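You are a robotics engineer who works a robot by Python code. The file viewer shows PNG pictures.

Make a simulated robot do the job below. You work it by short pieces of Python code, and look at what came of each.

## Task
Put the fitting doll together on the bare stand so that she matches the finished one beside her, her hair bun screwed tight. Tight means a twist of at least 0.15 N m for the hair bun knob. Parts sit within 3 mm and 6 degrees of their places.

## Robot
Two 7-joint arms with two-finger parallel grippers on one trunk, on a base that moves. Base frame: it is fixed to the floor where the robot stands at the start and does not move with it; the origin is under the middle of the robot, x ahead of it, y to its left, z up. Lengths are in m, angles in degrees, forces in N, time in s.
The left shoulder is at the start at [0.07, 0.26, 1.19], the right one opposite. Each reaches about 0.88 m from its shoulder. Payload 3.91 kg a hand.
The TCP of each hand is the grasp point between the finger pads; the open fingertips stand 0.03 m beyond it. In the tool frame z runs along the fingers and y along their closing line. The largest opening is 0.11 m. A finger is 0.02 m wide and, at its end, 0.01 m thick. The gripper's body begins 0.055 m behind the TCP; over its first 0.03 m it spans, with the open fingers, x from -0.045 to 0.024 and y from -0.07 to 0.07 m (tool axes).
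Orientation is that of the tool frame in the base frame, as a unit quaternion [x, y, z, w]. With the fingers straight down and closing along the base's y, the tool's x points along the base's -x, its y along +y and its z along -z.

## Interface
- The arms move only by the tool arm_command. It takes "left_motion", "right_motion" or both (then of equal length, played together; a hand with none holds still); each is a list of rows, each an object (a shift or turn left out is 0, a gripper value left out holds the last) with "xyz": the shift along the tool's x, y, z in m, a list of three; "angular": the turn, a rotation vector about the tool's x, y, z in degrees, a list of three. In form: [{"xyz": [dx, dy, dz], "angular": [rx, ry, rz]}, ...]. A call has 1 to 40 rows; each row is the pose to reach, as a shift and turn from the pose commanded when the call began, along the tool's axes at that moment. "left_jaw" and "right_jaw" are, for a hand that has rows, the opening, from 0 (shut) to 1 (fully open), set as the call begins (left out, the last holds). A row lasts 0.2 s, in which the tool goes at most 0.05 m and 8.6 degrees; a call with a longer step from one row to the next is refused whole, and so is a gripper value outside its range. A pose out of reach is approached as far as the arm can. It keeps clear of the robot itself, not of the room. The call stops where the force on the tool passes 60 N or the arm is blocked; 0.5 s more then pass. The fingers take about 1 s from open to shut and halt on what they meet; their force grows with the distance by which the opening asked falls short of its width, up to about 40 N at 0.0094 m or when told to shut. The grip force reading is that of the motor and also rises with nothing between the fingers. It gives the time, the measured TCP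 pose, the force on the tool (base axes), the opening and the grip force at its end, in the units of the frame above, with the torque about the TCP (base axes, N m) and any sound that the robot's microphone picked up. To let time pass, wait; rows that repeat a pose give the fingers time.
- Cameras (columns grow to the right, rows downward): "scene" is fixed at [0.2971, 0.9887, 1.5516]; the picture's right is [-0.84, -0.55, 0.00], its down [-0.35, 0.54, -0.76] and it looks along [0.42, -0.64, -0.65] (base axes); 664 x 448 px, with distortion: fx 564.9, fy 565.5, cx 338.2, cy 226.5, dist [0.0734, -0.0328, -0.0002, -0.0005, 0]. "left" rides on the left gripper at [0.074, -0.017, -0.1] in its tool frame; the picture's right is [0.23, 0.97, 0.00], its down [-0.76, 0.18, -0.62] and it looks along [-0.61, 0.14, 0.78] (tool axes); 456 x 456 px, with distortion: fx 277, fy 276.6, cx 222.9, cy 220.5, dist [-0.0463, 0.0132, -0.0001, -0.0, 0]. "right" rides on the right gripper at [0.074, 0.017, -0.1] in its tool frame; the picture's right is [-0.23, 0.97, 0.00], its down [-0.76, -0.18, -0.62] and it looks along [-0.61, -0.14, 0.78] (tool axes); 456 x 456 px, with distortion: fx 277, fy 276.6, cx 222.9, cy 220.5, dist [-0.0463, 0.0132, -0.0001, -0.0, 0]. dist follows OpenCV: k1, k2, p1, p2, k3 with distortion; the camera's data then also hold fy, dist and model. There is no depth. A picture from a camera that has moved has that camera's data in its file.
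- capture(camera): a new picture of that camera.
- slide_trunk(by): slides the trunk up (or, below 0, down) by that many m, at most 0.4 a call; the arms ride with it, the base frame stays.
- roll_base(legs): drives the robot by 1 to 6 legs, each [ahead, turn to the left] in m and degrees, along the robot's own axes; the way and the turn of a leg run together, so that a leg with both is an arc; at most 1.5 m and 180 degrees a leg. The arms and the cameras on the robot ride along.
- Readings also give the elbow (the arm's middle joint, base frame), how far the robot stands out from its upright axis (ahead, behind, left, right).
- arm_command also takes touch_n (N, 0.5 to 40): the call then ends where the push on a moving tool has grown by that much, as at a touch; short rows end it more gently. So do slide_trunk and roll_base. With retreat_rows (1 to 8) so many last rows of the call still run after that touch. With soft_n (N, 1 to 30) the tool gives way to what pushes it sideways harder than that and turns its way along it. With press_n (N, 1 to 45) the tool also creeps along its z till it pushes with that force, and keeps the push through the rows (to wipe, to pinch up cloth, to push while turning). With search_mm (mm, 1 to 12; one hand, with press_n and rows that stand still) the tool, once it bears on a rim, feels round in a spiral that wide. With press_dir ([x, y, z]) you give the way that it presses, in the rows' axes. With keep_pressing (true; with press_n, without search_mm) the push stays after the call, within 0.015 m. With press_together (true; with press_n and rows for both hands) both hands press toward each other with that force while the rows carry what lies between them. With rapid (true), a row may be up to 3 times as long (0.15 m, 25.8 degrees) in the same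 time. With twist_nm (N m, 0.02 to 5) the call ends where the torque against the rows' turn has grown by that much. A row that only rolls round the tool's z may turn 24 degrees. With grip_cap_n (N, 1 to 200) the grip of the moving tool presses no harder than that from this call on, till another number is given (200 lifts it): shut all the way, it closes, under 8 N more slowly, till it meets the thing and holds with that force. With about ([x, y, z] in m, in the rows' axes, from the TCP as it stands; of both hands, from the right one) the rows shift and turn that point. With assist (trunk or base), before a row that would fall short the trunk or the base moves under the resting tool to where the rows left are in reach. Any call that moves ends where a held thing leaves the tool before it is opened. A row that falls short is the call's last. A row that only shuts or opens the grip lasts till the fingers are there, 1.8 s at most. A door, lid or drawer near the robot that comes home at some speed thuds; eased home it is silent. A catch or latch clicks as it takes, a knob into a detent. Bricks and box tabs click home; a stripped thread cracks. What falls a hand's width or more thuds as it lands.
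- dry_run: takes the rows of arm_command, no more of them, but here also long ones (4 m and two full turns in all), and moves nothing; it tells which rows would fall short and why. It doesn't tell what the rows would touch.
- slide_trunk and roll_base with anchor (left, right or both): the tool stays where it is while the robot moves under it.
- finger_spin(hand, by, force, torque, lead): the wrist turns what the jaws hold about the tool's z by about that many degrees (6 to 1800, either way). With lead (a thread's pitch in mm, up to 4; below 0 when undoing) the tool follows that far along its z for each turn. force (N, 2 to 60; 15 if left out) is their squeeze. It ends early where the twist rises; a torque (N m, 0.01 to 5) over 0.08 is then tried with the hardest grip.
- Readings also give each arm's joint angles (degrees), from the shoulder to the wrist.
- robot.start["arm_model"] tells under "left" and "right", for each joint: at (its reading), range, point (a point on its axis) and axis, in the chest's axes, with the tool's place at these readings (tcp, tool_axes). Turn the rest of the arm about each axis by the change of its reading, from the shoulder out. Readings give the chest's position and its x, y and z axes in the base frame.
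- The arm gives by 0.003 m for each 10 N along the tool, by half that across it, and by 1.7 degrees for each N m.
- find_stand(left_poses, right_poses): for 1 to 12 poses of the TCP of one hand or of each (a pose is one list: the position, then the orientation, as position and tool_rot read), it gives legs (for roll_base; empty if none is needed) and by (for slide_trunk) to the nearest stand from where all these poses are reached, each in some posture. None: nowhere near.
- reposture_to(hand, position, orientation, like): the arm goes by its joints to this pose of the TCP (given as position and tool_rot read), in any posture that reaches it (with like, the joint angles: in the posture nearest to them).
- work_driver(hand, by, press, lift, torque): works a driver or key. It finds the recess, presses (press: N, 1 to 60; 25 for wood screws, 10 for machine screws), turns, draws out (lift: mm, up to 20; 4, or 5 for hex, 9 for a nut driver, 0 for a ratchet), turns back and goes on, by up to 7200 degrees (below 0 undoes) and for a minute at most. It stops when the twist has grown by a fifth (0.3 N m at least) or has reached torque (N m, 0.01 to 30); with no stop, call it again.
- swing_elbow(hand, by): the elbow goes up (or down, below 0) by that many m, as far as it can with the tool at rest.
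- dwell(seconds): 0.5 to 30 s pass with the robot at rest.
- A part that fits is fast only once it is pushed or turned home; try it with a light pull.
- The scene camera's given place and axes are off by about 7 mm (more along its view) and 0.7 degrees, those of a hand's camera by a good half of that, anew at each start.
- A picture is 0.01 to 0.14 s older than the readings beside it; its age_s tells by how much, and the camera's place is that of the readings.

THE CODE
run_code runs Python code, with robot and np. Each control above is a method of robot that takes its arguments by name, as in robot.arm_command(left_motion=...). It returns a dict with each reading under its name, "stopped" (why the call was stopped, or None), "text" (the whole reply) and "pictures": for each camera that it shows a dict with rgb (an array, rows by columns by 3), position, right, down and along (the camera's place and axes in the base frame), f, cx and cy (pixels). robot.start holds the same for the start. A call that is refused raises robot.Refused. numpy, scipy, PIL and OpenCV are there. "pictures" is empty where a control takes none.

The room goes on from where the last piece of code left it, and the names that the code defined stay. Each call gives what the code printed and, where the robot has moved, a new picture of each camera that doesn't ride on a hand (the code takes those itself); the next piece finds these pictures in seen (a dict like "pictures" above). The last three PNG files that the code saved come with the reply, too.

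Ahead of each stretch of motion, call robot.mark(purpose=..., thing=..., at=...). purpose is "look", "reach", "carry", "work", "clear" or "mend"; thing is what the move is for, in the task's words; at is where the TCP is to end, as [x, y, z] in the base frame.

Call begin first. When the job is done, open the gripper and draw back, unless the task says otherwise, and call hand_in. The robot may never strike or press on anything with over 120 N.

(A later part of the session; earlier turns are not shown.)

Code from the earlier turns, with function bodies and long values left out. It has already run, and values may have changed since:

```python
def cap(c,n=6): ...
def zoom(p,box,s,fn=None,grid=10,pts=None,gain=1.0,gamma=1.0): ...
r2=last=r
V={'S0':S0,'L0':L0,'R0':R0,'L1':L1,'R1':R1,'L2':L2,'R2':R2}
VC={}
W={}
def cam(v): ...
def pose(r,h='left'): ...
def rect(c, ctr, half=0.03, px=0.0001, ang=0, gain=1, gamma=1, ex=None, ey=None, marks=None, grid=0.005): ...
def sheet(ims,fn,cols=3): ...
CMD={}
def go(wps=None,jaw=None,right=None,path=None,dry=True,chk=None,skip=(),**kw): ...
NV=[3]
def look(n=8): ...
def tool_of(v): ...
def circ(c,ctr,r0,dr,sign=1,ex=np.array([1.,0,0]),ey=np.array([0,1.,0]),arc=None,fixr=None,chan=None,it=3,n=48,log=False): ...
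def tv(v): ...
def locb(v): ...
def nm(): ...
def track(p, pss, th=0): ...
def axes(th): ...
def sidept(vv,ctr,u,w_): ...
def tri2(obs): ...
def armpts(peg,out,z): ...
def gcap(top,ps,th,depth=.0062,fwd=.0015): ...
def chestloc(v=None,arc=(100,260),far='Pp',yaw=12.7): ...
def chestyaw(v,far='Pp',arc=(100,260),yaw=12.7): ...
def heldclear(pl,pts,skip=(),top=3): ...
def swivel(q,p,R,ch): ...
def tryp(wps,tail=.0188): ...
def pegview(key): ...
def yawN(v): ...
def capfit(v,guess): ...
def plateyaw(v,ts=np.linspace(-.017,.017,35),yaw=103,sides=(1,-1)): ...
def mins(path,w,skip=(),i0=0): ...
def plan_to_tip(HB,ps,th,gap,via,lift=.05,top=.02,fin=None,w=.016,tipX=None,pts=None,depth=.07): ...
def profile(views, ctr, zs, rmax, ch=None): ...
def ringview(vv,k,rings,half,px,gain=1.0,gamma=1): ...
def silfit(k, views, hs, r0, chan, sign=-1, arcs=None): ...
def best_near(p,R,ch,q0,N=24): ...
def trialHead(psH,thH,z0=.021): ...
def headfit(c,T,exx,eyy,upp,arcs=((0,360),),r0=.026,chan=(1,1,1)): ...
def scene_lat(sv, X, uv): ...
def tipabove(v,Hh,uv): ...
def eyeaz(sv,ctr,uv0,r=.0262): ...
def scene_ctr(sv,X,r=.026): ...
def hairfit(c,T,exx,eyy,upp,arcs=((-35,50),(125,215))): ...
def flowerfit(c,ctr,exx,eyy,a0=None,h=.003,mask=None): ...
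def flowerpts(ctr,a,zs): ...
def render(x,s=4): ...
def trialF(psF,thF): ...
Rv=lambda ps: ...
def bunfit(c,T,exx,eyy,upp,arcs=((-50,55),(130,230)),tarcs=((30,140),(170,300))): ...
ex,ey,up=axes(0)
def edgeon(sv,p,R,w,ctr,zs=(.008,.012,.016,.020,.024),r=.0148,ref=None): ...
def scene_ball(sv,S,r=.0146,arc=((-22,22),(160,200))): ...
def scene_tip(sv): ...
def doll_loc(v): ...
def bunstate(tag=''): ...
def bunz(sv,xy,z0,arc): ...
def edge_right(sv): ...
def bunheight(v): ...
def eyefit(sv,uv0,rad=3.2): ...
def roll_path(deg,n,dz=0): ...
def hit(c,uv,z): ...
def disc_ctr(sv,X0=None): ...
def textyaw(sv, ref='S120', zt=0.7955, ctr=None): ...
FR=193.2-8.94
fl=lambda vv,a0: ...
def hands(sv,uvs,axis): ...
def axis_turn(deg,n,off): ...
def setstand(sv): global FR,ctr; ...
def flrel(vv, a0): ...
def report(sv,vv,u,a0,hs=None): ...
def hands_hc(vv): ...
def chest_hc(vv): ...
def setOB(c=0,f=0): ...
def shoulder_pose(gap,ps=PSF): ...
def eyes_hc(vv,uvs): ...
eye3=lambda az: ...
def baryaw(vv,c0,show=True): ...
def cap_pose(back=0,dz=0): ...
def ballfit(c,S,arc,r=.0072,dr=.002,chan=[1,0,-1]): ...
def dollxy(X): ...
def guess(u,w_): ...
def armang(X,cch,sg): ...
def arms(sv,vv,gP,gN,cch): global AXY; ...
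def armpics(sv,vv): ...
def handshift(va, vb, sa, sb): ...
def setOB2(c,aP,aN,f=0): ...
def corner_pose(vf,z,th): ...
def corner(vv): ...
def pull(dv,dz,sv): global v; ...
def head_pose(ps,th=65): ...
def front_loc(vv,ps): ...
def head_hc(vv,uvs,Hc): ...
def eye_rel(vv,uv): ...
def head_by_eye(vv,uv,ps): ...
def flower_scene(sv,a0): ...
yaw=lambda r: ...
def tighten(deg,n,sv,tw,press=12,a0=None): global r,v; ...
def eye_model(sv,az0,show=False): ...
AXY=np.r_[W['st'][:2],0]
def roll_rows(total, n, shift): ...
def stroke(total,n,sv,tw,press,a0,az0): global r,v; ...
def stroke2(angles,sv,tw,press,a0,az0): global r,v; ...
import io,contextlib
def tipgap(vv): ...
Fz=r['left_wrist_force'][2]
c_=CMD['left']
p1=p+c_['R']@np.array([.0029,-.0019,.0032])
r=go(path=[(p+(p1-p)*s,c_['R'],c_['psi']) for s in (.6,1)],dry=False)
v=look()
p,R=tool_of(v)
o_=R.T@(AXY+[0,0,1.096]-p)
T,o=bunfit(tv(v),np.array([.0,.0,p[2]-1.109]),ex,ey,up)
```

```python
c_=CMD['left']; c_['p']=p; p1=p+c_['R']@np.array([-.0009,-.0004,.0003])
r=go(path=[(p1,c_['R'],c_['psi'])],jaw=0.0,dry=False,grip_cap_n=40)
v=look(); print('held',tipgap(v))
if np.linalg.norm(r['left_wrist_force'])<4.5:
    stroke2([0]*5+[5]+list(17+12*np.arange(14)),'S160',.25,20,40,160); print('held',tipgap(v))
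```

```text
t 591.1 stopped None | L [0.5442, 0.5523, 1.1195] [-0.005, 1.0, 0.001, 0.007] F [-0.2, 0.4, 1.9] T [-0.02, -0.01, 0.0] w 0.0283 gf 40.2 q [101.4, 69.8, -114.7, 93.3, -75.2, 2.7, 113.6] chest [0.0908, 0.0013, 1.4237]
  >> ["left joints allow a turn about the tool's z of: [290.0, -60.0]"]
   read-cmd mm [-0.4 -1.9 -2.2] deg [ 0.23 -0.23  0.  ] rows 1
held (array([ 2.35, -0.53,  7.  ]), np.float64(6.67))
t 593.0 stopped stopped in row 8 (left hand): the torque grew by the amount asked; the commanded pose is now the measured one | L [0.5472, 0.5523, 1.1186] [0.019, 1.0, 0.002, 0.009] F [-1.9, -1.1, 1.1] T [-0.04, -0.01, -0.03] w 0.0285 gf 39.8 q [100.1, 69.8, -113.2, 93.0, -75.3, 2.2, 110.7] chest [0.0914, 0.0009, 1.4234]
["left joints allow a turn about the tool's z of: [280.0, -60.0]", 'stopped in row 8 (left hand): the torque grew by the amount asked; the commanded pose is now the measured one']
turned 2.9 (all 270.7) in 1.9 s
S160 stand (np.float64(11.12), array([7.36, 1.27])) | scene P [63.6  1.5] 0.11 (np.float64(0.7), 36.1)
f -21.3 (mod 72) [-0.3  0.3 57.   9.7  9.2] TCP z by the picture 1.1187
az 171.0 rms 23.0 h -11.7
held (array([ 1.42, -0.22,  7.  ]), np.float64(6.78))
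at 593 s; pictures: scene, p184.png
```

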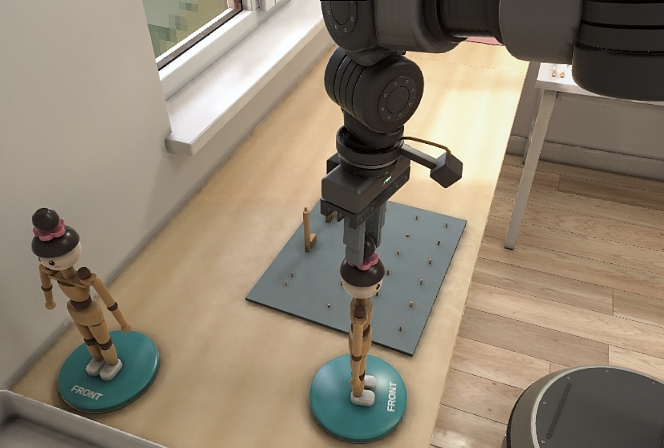

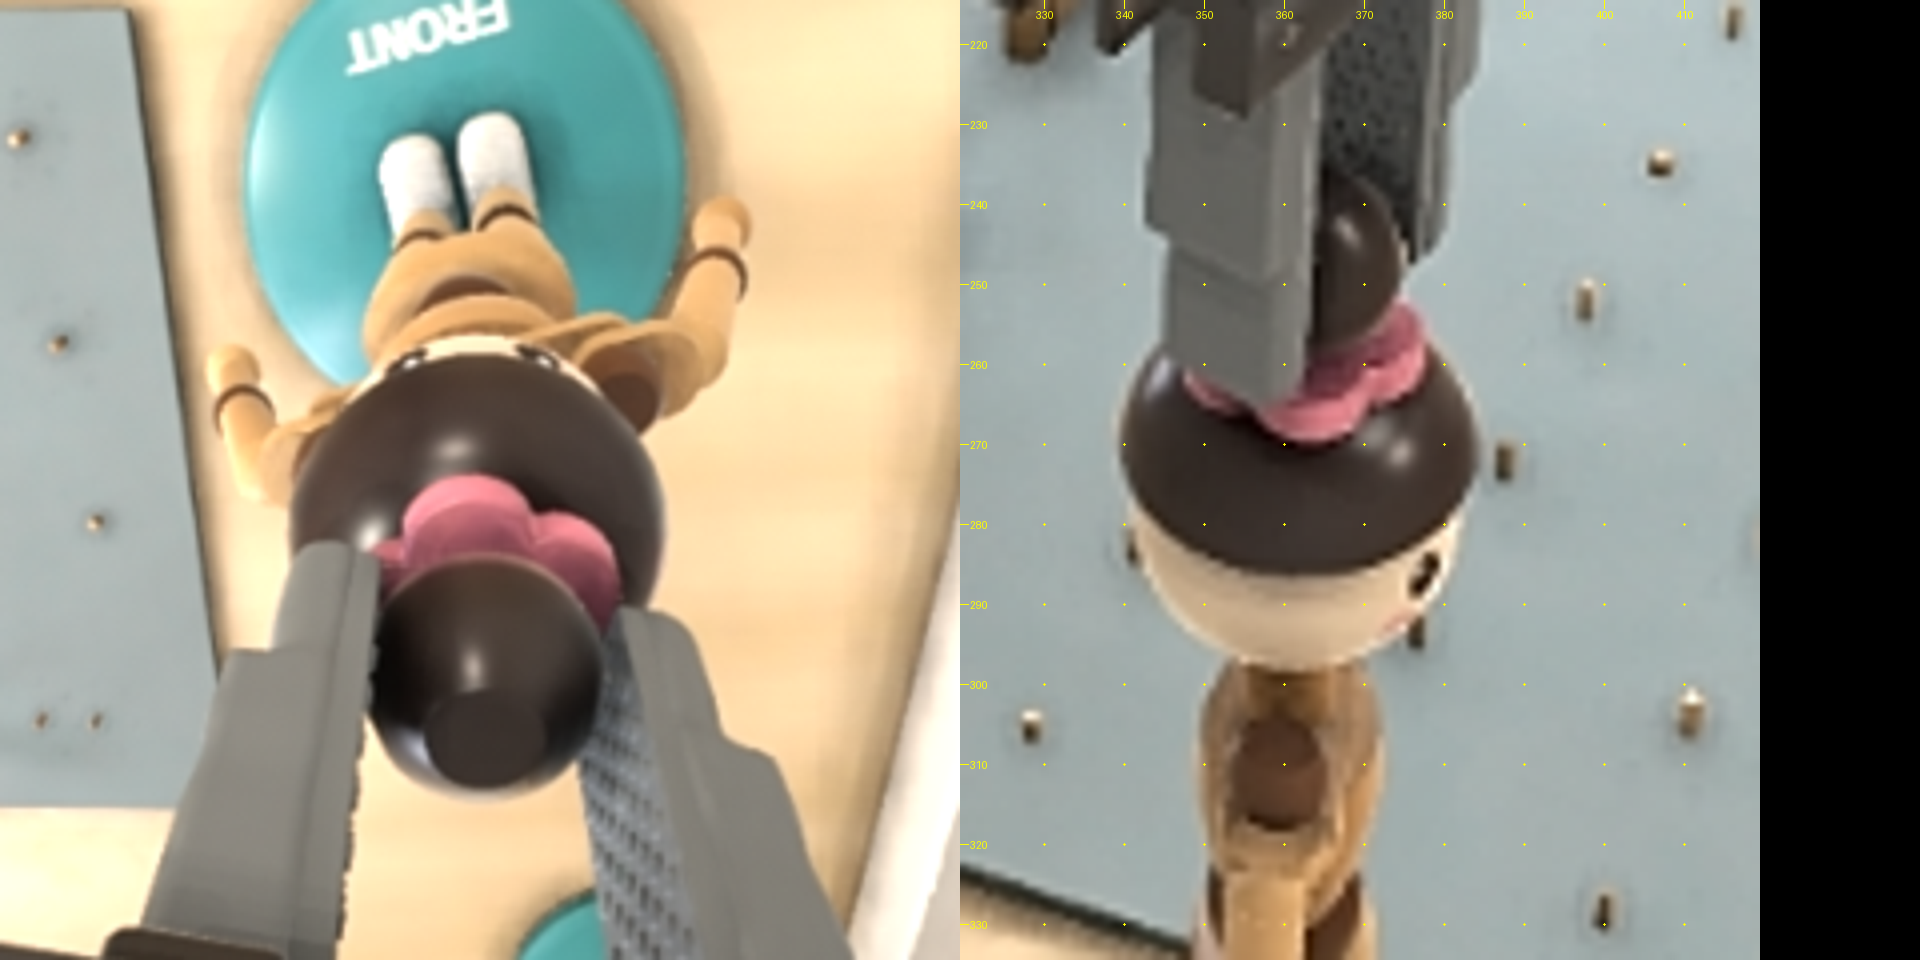

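```python
robot.mark(purpose='mend',thing='head and flower',at=np.round(tool_of(v)[0],4).tolist())
stroke2([0]*3+list(-24*np.arange(1,38)/37),'S161',.35,13,72,184); print('held',tipgap(v))
for sg in (1,-1):
    X,e=ballfit(cam(v),guess(64*sg,2.5*sg),[(10,170)],chan=[0,0,1]); print(v,sg,dollxy(X),round(e,2))
rect(cam(v),AXY+[0,0,.914],half=.08,px=.00016,gain=1.1,ang=FR-90,grid=.01).save(nm())
```

```text
t 601.9 stopped None | L [0.5463, 0.5515, 1.1159] [-0.188, 0.982, 0.0, 0.013] F [-0.9, 0.3, 13.6] T [0.04, 0.02, -0.05] w 0.0286 gf 40.5 q [97.4, 70.0, -109.8, 92.5, -76.0, 1.3, 134.0] chest [0.0907, -0.0018, 1.4238]
["left joints allow a turn about the tool's z of: [310.0, -40.0]"]
turned -23.3 (all 247.4) in 8.9 s
S161 stand (np.float64(11.16), array([7.33, 1.36])) | scene P [63.8  1.9] 0.22 (np.float64(1.3), 36.3)
f -5.3 (mod 72) [-0.4 -0.  73.1  9.7  9.1] TCP z by the picture 1.1166
az 183.8 rms 14.0 h 1.0
held (array([ 0.45, -0.09,  7.  ]), np.float64(6.91))
L167 1 [63.4  2.7] 0.31
L167 -1 [-58.8  -1.1] 0.23
at 602 s; pictures: scene, p185.png, p186.png
```

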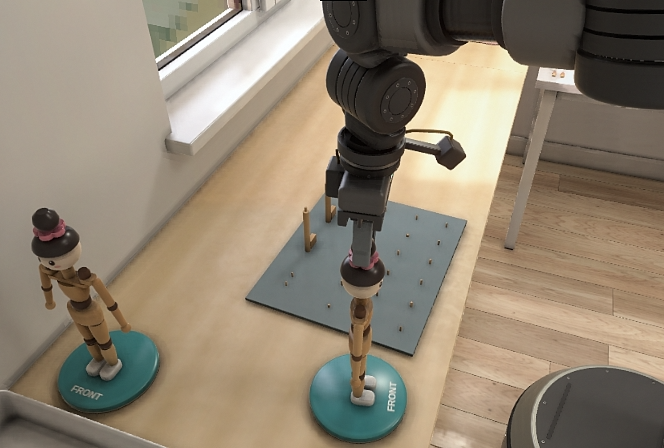

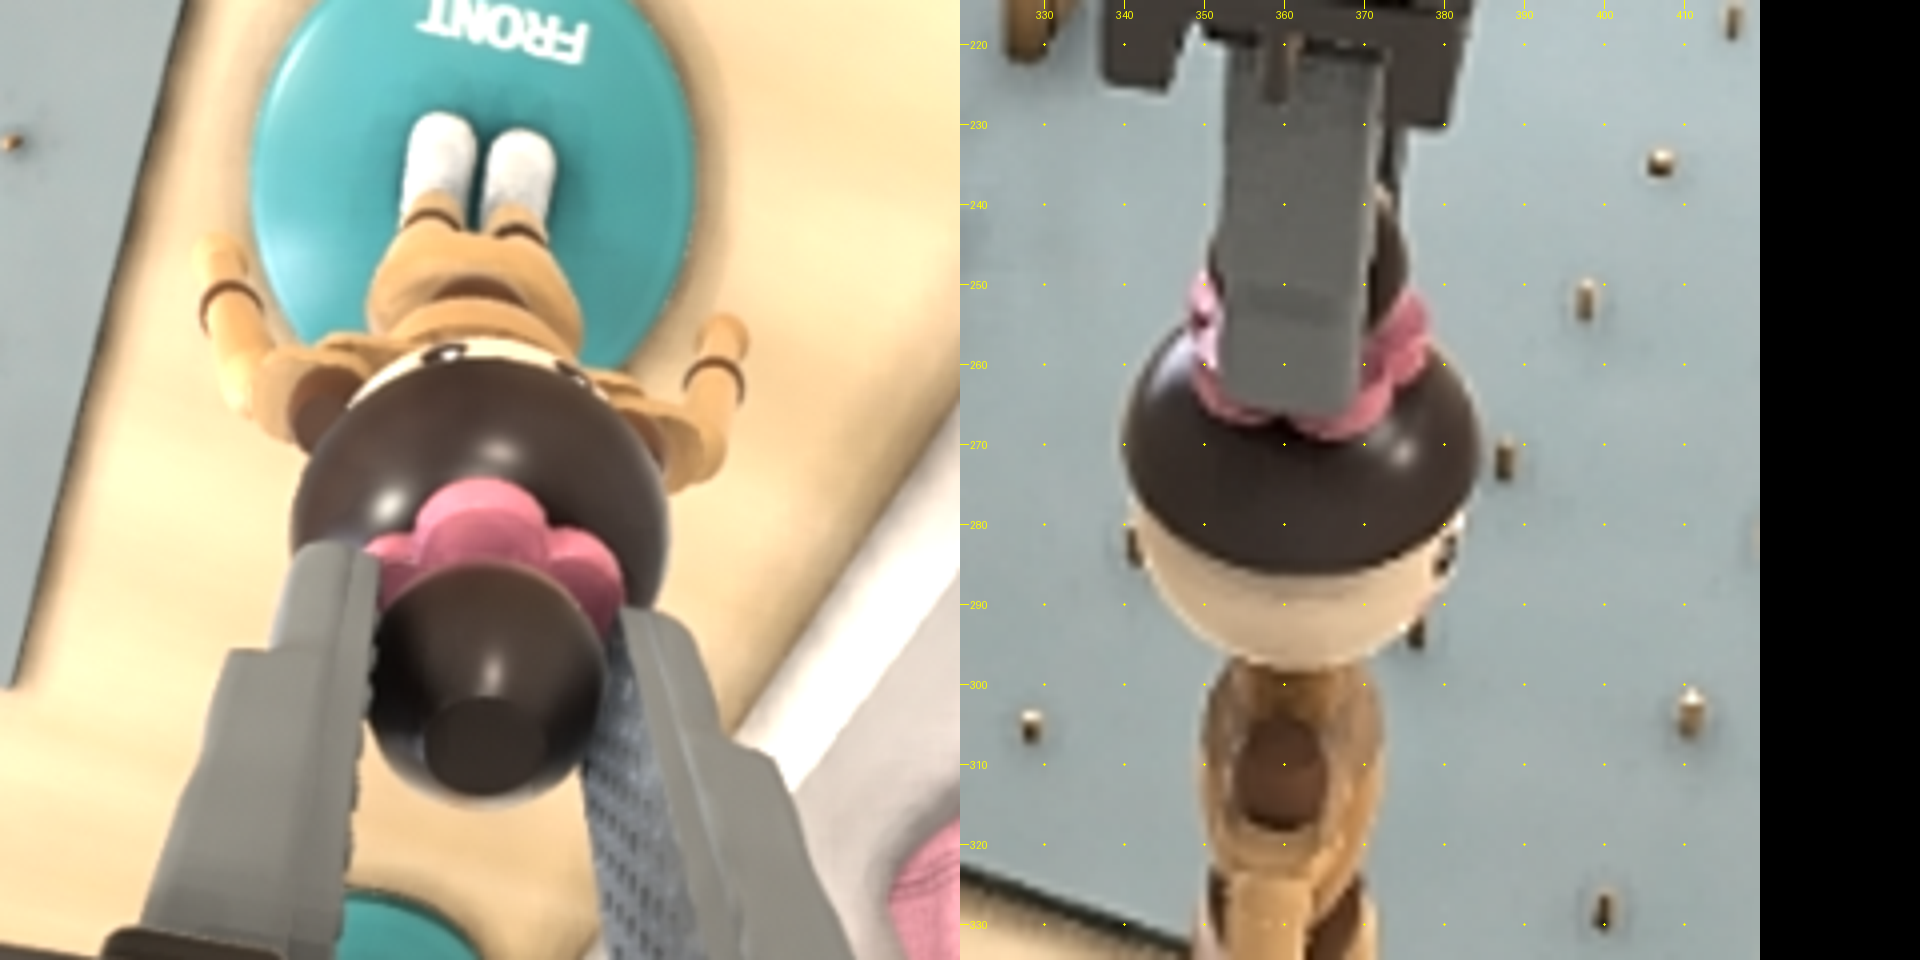

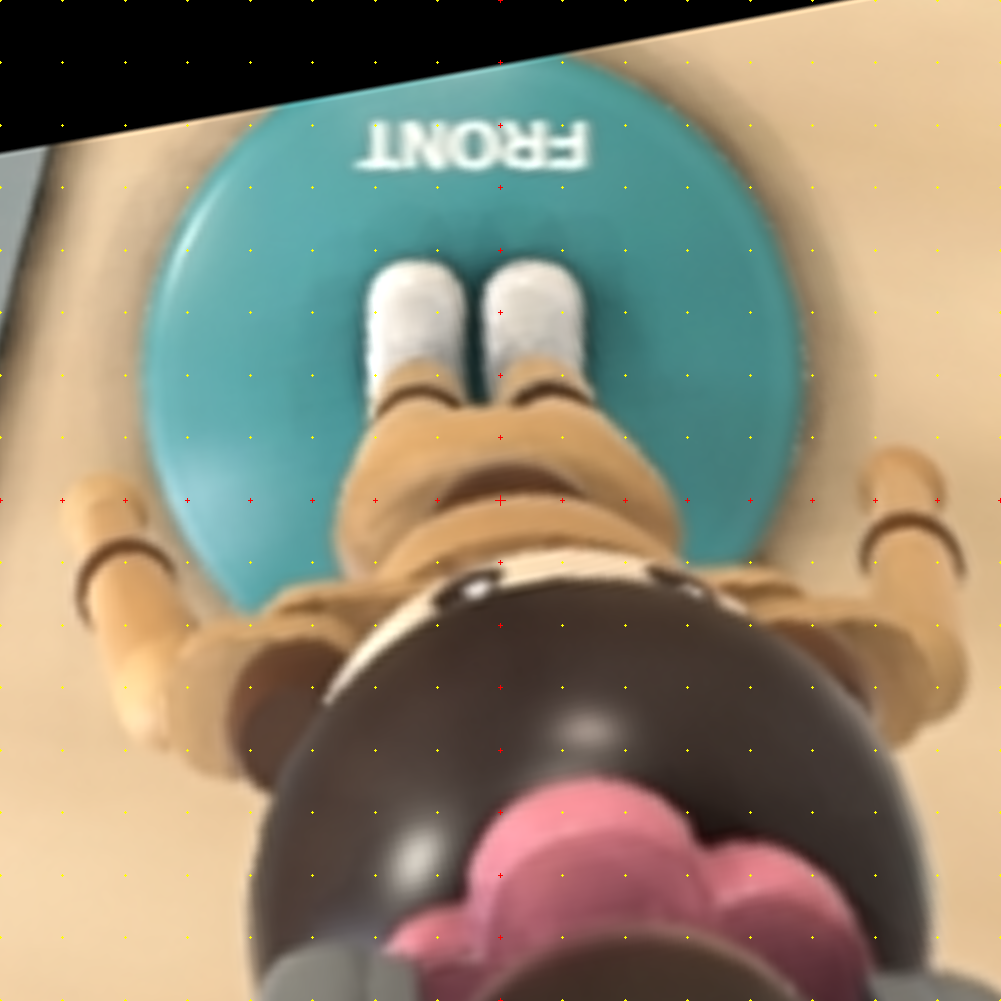

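```python
stroke2(list(-10*np.arange(1,16)/15),'S162',.35,13,80,189); print('held',tipgap(v))
p,R=tool_of(v); Rm=pose(last)[1]; ps=yaw(last)
robot.mark(purpose='work',thing='hair bun',at=np.round(p+[0,0,.004],4).tolist())
Fz=last['left_wrist_force'][2]; un=Fz*.0005
CMD['left']=dict(p=p-[0,0,un],R=Rm,psi=ps)
r=go(path=[(p,Rm,ps),(p+[0,0,.001],Rm,ps),(p+[0,0,.0036],Rm,ps)],jaw=.038,dry=False)
v=look(); x=flrel(v,80); print('f %.1f'%(x[2]-67.2-(FR-193.2))); p,R=tool_of(v); o_=R.T@(AXY+[0,0,1.096]-p); print(np.round(p,4),np.round(R[:,2],4),np.round(o_*1e3,2))
T,o=bunfit(tv(v),np.array([.0,.0,p[2]-1.109]),ex,ey,up); print('bun top in tool',np.round(T*1e3,2))
```

```text
t 605.2 stopped None | L [0.5464, 0.5513, 1.1155] [-0.271, 0.962, 0.0, 0.012] F [-0.2, -0.3, 13.4] T [-0.06, -0.06, -0.05] w 0.0286 gf 39.8 q [96.4, 70.1, -108.4, 92.5, -76.6, 0.8, 143.9] chest [0.0908, -0.0014, 1.4238]
["left joints allow a turn about the tool's z of: [320.0, -30.0]"]
turned -9.9 (all 237.5) in 3.3 s
S162 stand (np.float64(11.22), array([7.34, 1.36])) | scene P [64.  2.] 0.19 (np.float64(1.5), 36.5)
f 2.3 (mod 72) [-0.3 -0.  80.8  9.7  9.1] TCP z by the picture 1.1169
az 188.8 rms 10.6 h 5.9
held (array([ 0.13, -0.05,  7.  ]), np.float64(6.9))
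t 606.3 stopped None | L [0.5463, 0.553, 1.1189] [-0.273, 0.962, 0.001, 0.008] F [-0.6, -0.2, 0.6] T [0.03, 0.01, -0.01] w 0.0375 gf 0.1 q [101.9, 69.8, -114.1, 93.2, -76.1, 2.8, 144.8] chest [0.0921, -0.0004, 1.4184]
  >> ["left joints allow a turn about the tool's z of: [320.0, -30.0]"]
   read-cmd mm [-1.  -0.3 -1.6] deg [-0.02  0.47  0.22] rows 3
f 2.5
[0.5464 0.5543 1.1232] [ 0.0161  0.0015 -0.9999] [-0.08 -1.15 27.24]
top r 7.01 e 0.05; ball r 14.98 e 0.09; centre offset ahead -0.03 left 0.04
bun top in tool [-1.21 -0.73 14.23]
at 606 s; pictures: scene, p187.png
```

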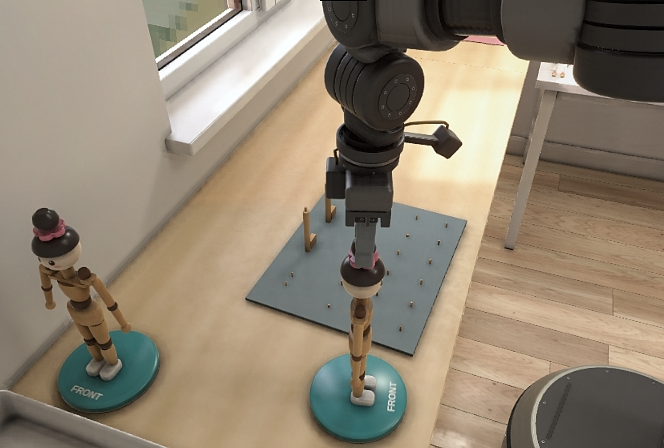

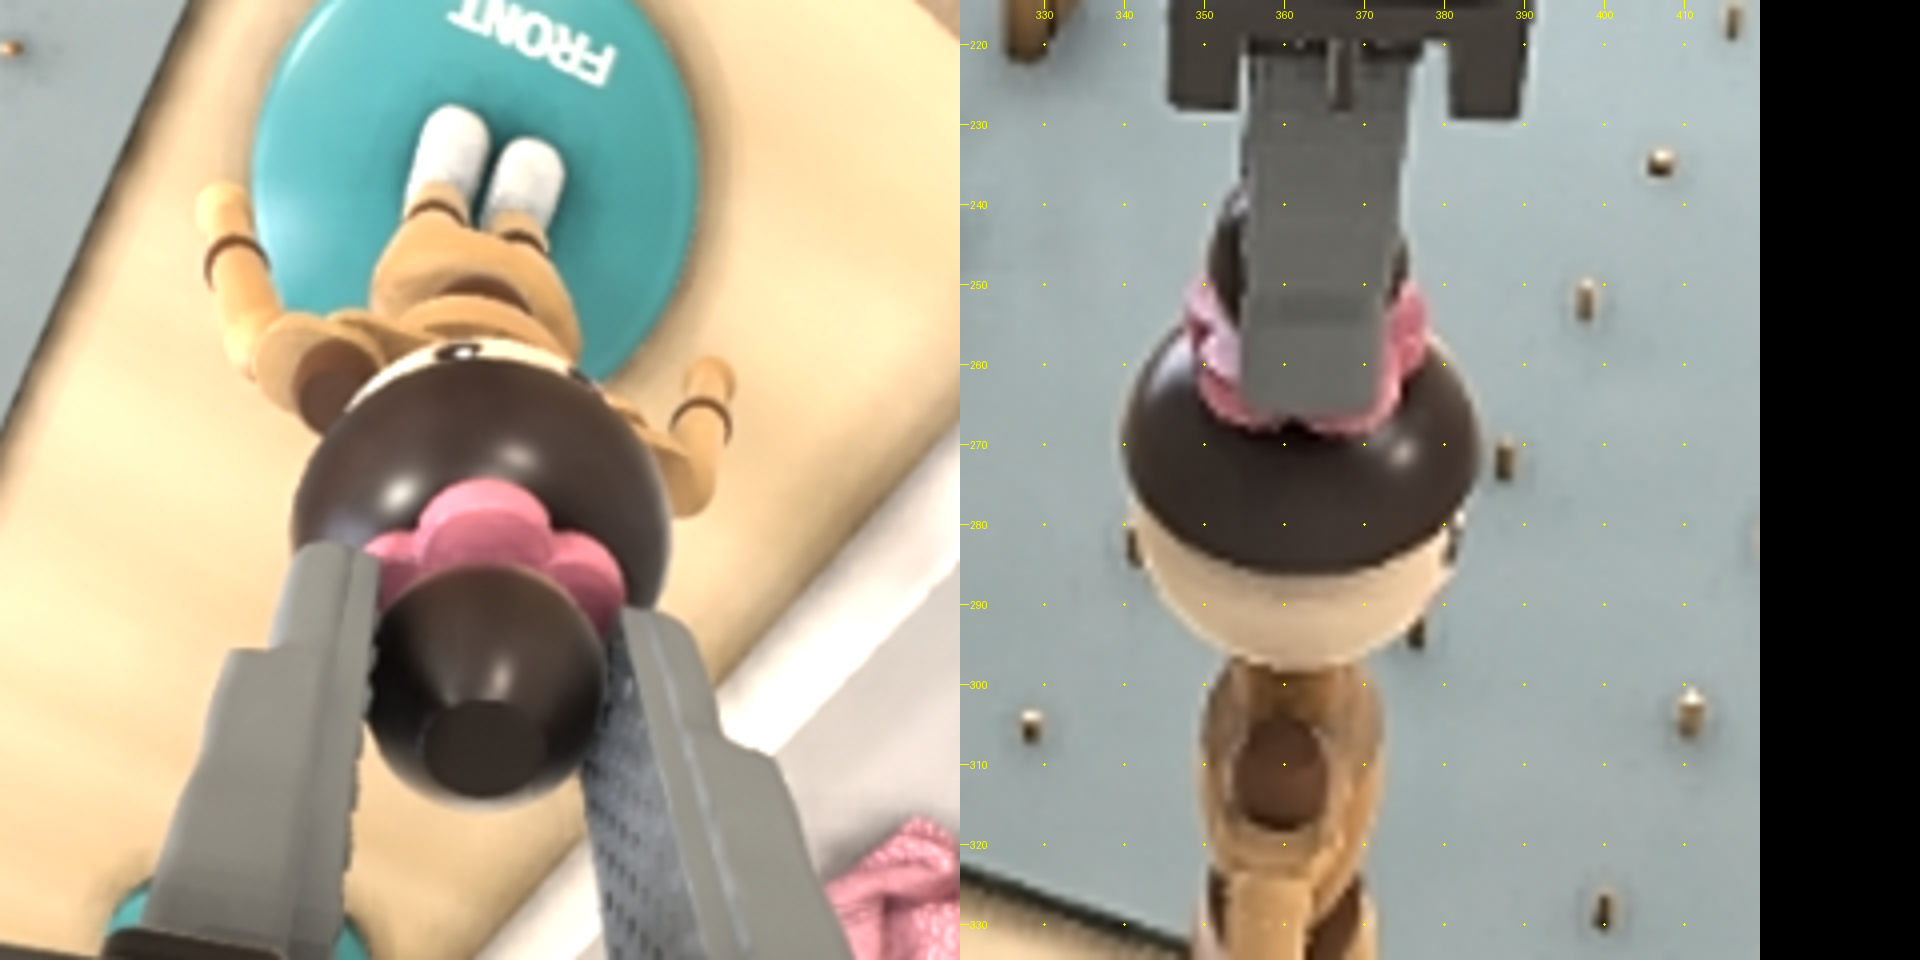

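```python
c_=CMD['left']; c_['p']=p; p1=p+c_['R']@np.array([.0003,-.0011,.0003])
r=go(path=[(p1,c_['R'],c_['psi'])],jaw=0.0,dry=False,grip_cap_n=40)
v=look(); print('held',tipgap(v))
if np.linalg.norm(r['left_wrist_force'])<4.5:
    stroke2([0]*5+[13,36,59,73],'S163',.36,20,75,185); print('held',tipgap(v))
```

```text
t 607.0 stopped None | L [0.5462, 0.5511, 1.1202] [-0.273, 0.962, 0.0, 0.007] F [-0.2, -1.2, 0.6] T [0.06, 0.03, -0.03] w 0.0283 gf 39.8 q [101.8, 69.8, -114.0, 93.4, -76.1, 2.8, 145.0] chest [0.0921, -0.0004, 1.4184]
  >> ["left joints allow a turn about the tool's z of: [320.0, -30.0]"]
   read-cmd mm [-0.5 -2.1 -2.7] deg [-0.16  0.55  0.22] rows 1
held (array([ 2.54, -0.73,  7.  ]), np.float64(6.67))
t 609.5 stopped stopped in row 8 (left hand): the torque grew by the amount asked; the commanded pose is now the measured one | L [0.5482, 0.5523, 1.1173] [0.118, 0.993, 0.006, 0.01] F [-1.0, -1.3, 0.4] T [-0.03, 0.01, -0.03] w 0.0286 gf 39.3 q [101.2, 69.6, -113.9, 93.2, -75.6, 2.2, 99.7] chest [0.0923, -0.0006, 1.4181]
["left joints allow a turn about the tool's z of: [270.0, -70.0]", 'stopped in row 8 (left hand): the torque grew by the amount asked; the commanded pose is now the measured one']
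turned 45.3 (all 282.8) in 2.5 s
S163 stand (np.float64(13.09), array([8.71, 1.5 ])) | scene P [62.9  1.2] 0.13 (np.float64(0.2), 35.4)
f 0.4 (mod 72) [ 0.2  0.2 80.7  9.9  9.6] TCP z by the picture 1.1177
az 188.8 rms 7.0 h 4.1
held (array([-0.02,  0.1 ,  7.  ]), np.float64(6.89))
at 610 s; pictures: scene, p188.png
```

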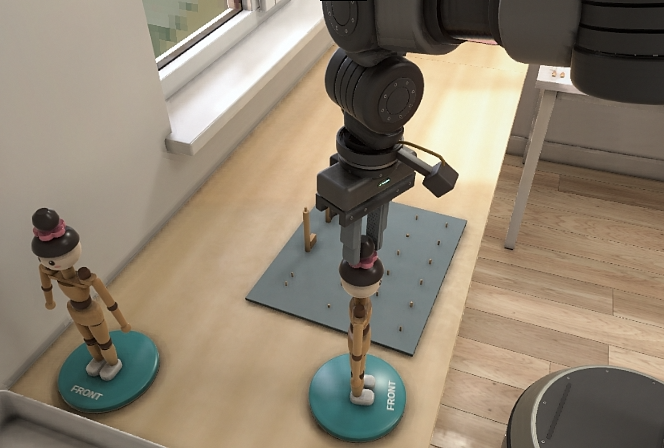

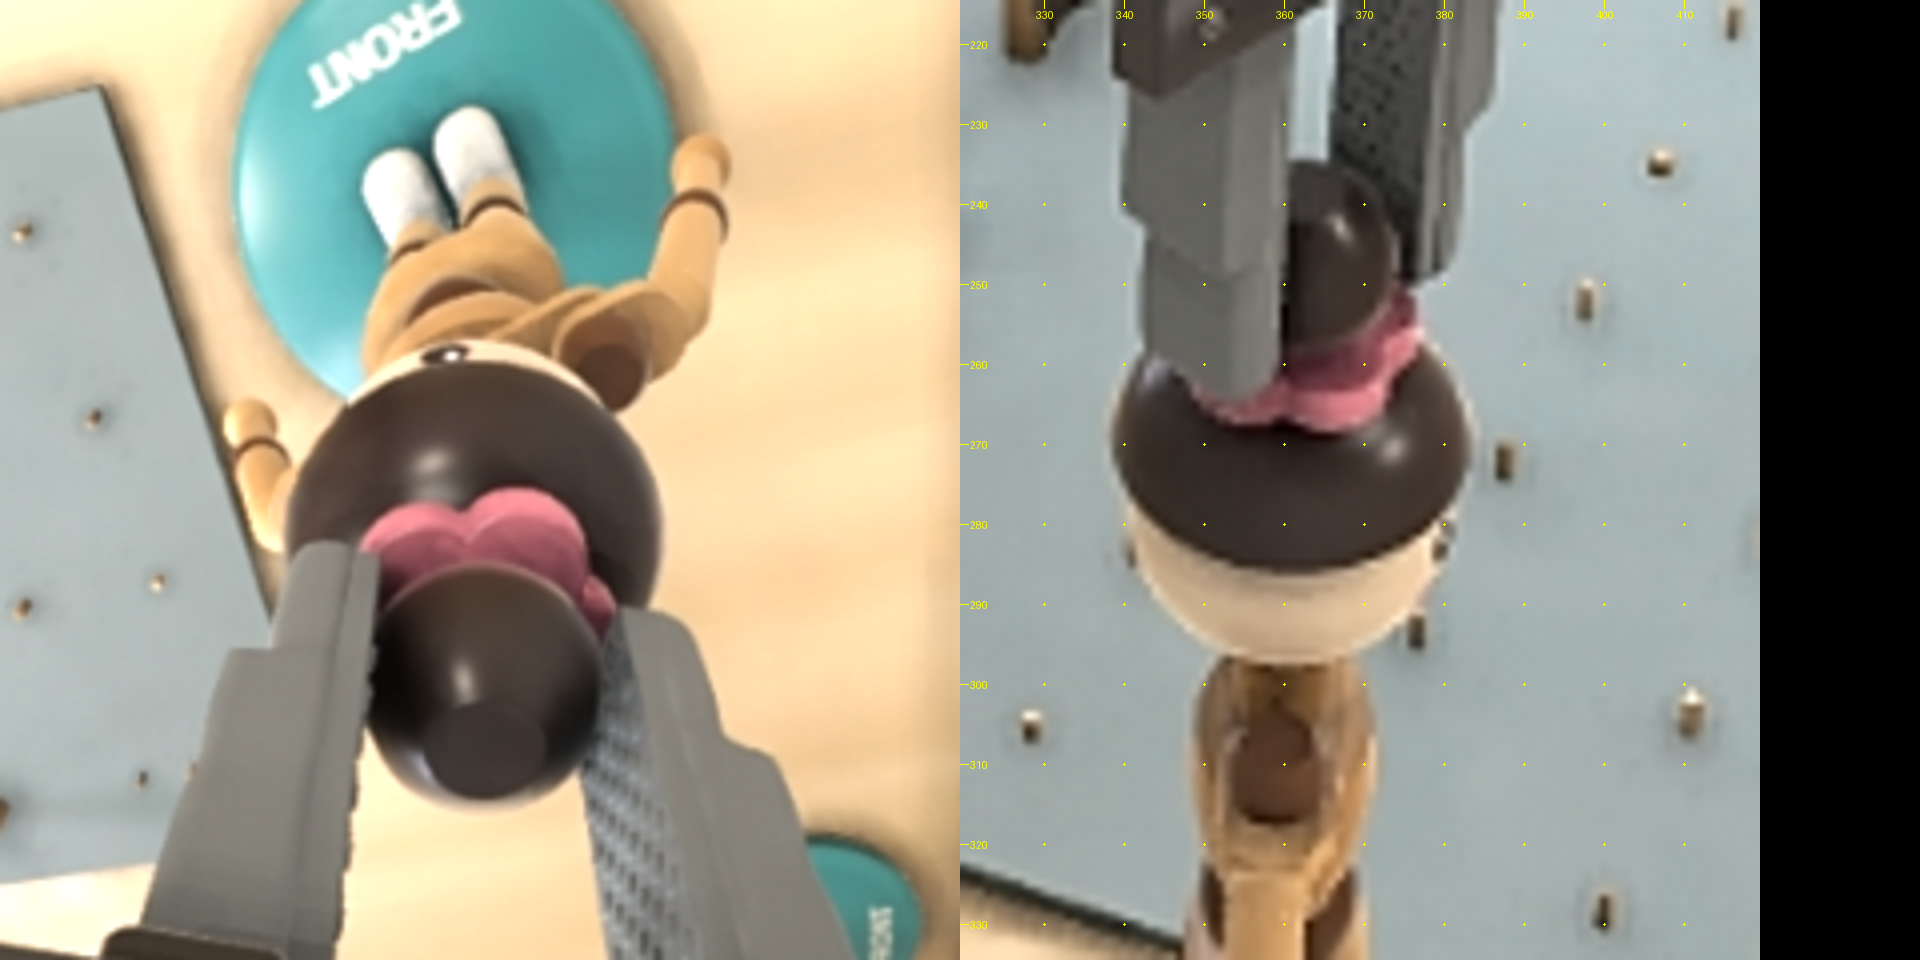

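```python
import inspect
V['S164']=cap('scene',8); v=look()
print(setstand('S164'),FR); AXY=np.r_[W['st'][:2],0]
e,az=eye_model('S164',187); print('az',az,e,'h',az+21.6-FR)
sheet([zoom(V['S164'],(305,205,425,447),4,None,grid=0,gain=1.3),zoom(V['S164'],(25,190,165,432),4,None,grid=0,gain=1.3),zoom(V[v],(0,0,456,456),2,None,grid=0,gain=1.3)],nm())
```

```text
(np.float64(13.08), array([8.72, 1.49])) 206.28
az 188.75 7.18223013113872 h 4.069999999999993
at 610 s; pictures: none, as the robot has not moved
```

```python
sheet([zoom(V['S164'],(305,205,425,447),4,None,grid=0,gain=1.3),zoom(V['S164'],(25,190,165,432),4,None,grid=0,gain=1.3)],nm())
zoom(V[v],(0,0,456,456),2,nm(),grid=0,gain=1.3)
zoom(V['S164'],(0,0,664,448),2,nm(),grid=0,gain=1.2)
```

```text
at 610 s; pictures: p190.png, p191.png, p192.png
```

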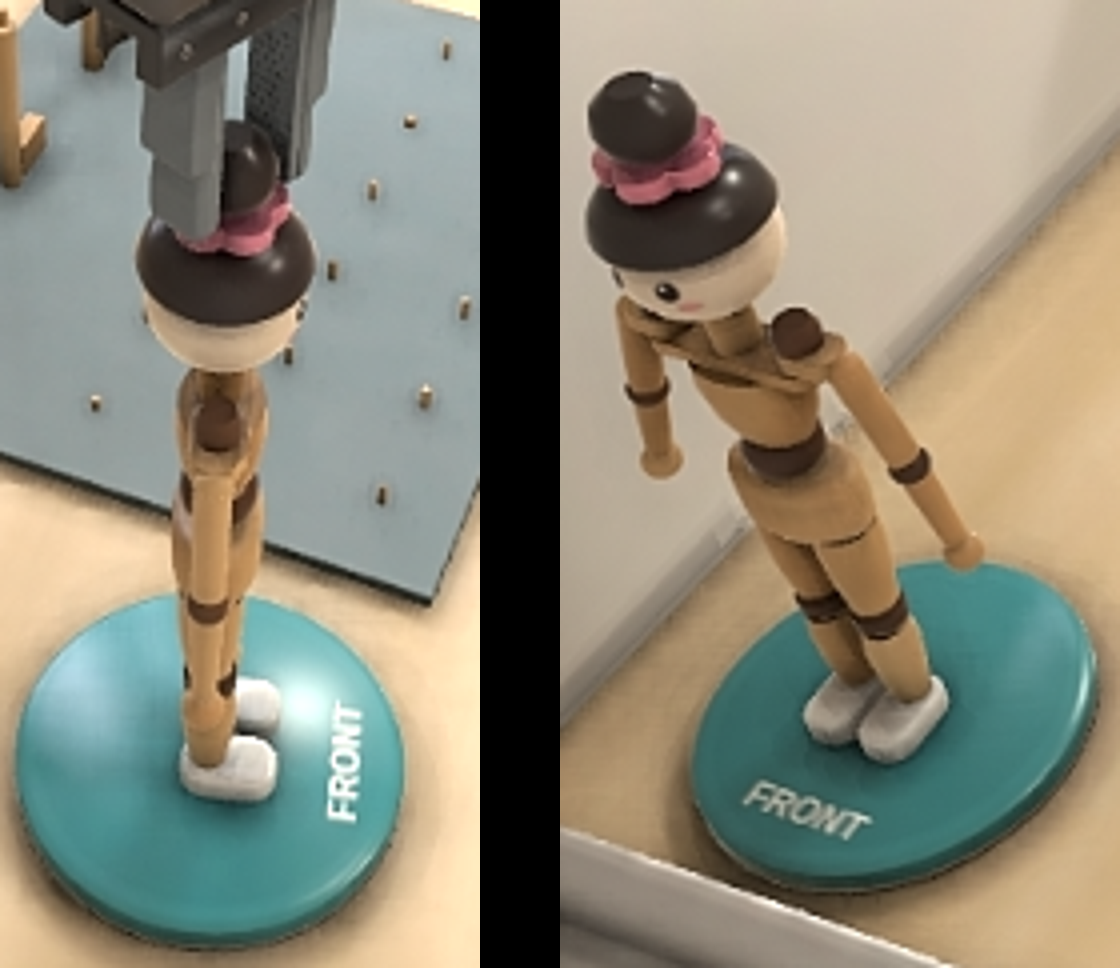

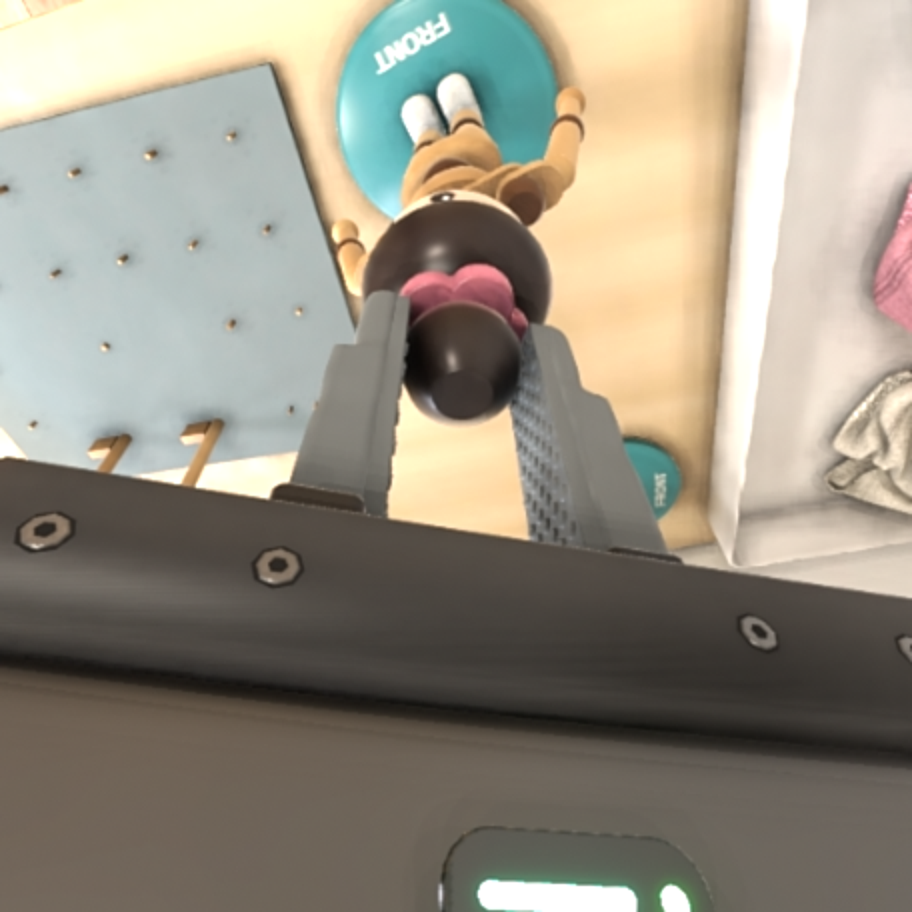

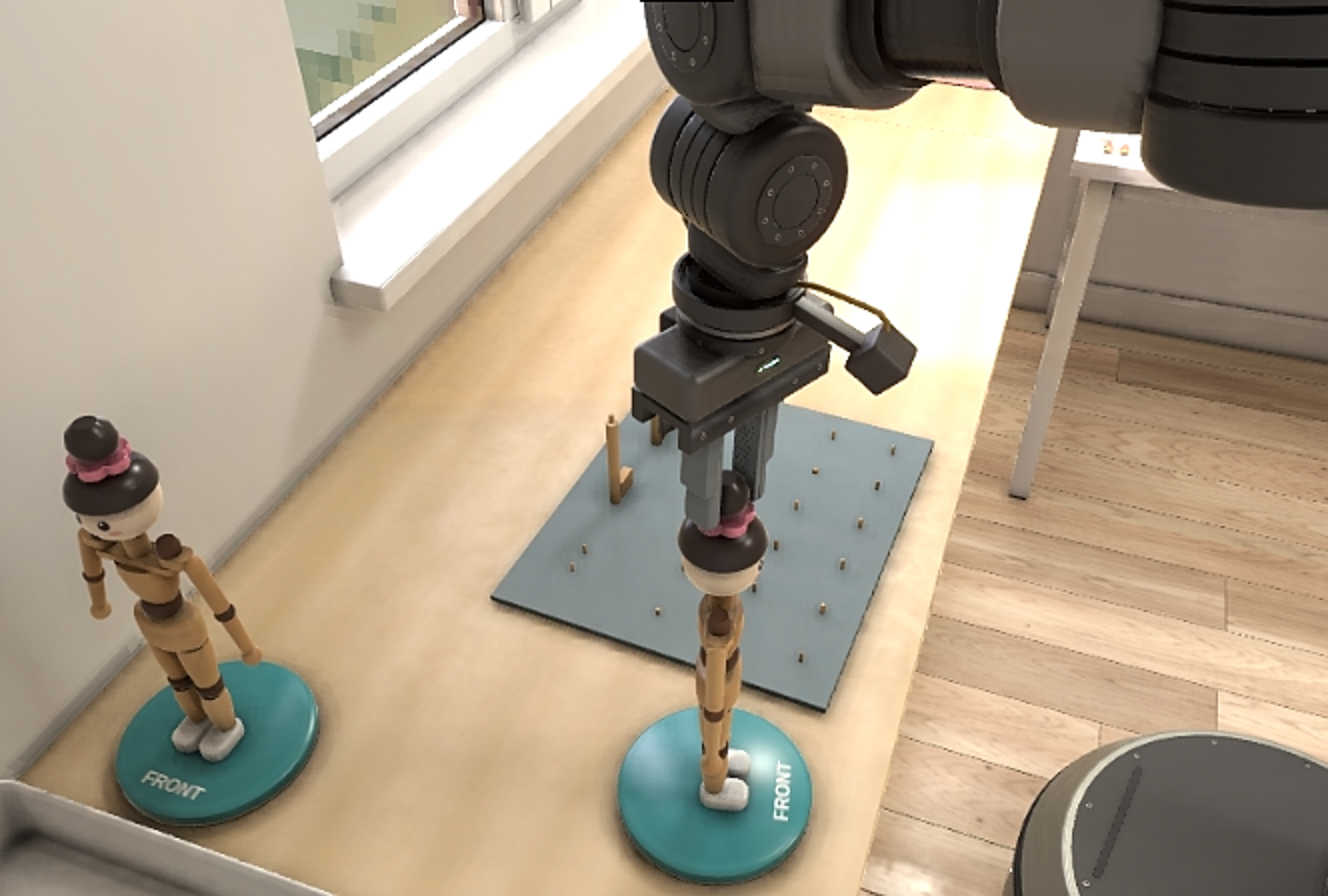

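```python
zoom(V[v],(170,75,290,165),10,nm(),grid=10,gain=1.1)
import io,contextlib
x=flrel(v,81); print('f',((x[2]-67.2-(FR-193.2)+50)%72-50),x)
try: print(head_by_eye(v,(221.5,99),FR-180))
except Exception as e: print('ERR',e)
print(cam(v)['position'],np.degrees(np.arctan2(*(cam(v)['position']-AXY)[1::-1])))
```

```text
f 0.28175682083707443 [ 0.1565  0.2292 80.5618  9.8438  9.5496]
(array([224.2,  97. ]), 'r 25.8', 'h -0.6')
[0.4756 0.5498 1.213 ] -177.11982876247544
at 610 s; pictures: p193.png
```

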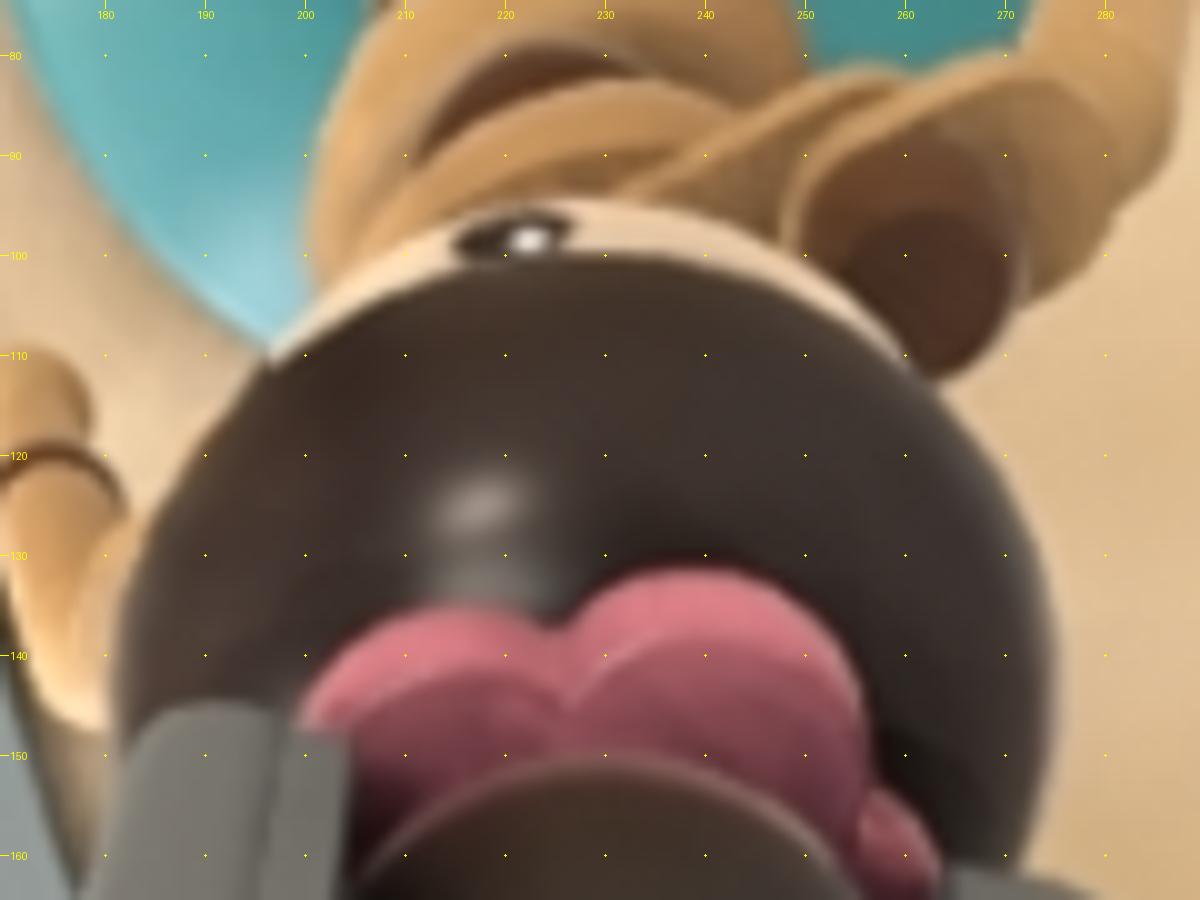

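```python
c=cam(v); ps=FR-180
Hh=AXY+[0,0,1.0585]
azc=np.degrees(np.arctan2(*(c['position']-AXY)[1::-1]))%360
for dr in (.003,.001): Hh,r_,e=circ(c,Hh,.0278,dr,sign=1,arc=[(azc-100,azc-35),(azc+40,azc+100)],log=True,n=120,fixr=.0278)
print(Hh,r_,e)
Hh2=AXY+[0,0,1.0585]
for dr in (.003,.001): Hh2,r_,e=circ(c,Hh2,.0278,dr,sign=1,arc=[(azc-65,azc+65)],log=True,n=120,fixr=.0278)
print(Hh2,r_,e)
for H in (Hh,Hh2):
  for uv in [(220.8,98.4),(220.5,98.5),(221.2,98.3)]:
    X=hit(c,np.array(uv),1.0459); d=X-H
    print(uv,'r %.1f'%(np.hypot(*d[:2])*1e3),'h %.1f'%((np.degrees(np.arctan2(d[1],d[0]))+21.6-FR+180)%360-180))
```

```text
[0.5489 0.5535 1.0585] 0.0278 0.11887647396436064
[0.549  0.5535 1.0585] 0.0278 0.04335217696688653
(220.8, 98.4) r 25.2 h 4.1
(220.5, 98.5) r 25.2 h 4.5
(221.2, 98.3) r 25.2 h 3.6
(220.8, 98.4) r 25.3 h 4.2
(220.5, 98.5) r 25.3 h 4.6
(221.2, 98.3) r 25.3 h 3.7
at 610 s; pictures: none, as the robot has not moved
```

```python
robot.mark(purpose='work',thing='hair bun knob',at=[0.548,0.552,1.115])
stroke2([0]*3+list(3.5*np.arange(1,7)/6),'S165',.35,13,78,187)
```

```text
t 612.1 stopped None | L [0.547, 0.5521, 1.1165] [0.141, 0.99, 0.008, 0.012] F [0.1, 1.2, 12.1] T [-0.03, 0.04, 0.25] w 0.0285 gf 39.7 q [100.8, 69.7, -113.7, 93.3, -75.2, 1.7, 97.1] chest [0.0911, -0.0016, 1.4183]
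["left joints allow a turn about the tool's z of: [270.0, -70.0]"]
turned 2.6 (all 285.4) in 2.6 s
S165 stand (np.float64(13.11), array([8.7 , 1.56])) | scene P [63.   1.2] 0.09 (np.float64(0.2), 35.5)
f -1.8 (mod 72) [-0.   0.2 78.5  9.6  9.5] TCP z by the picture 1.1168
az 187.8 rms 8.2 h 3.0
at 612 s; pictures: scene, p194.png
```

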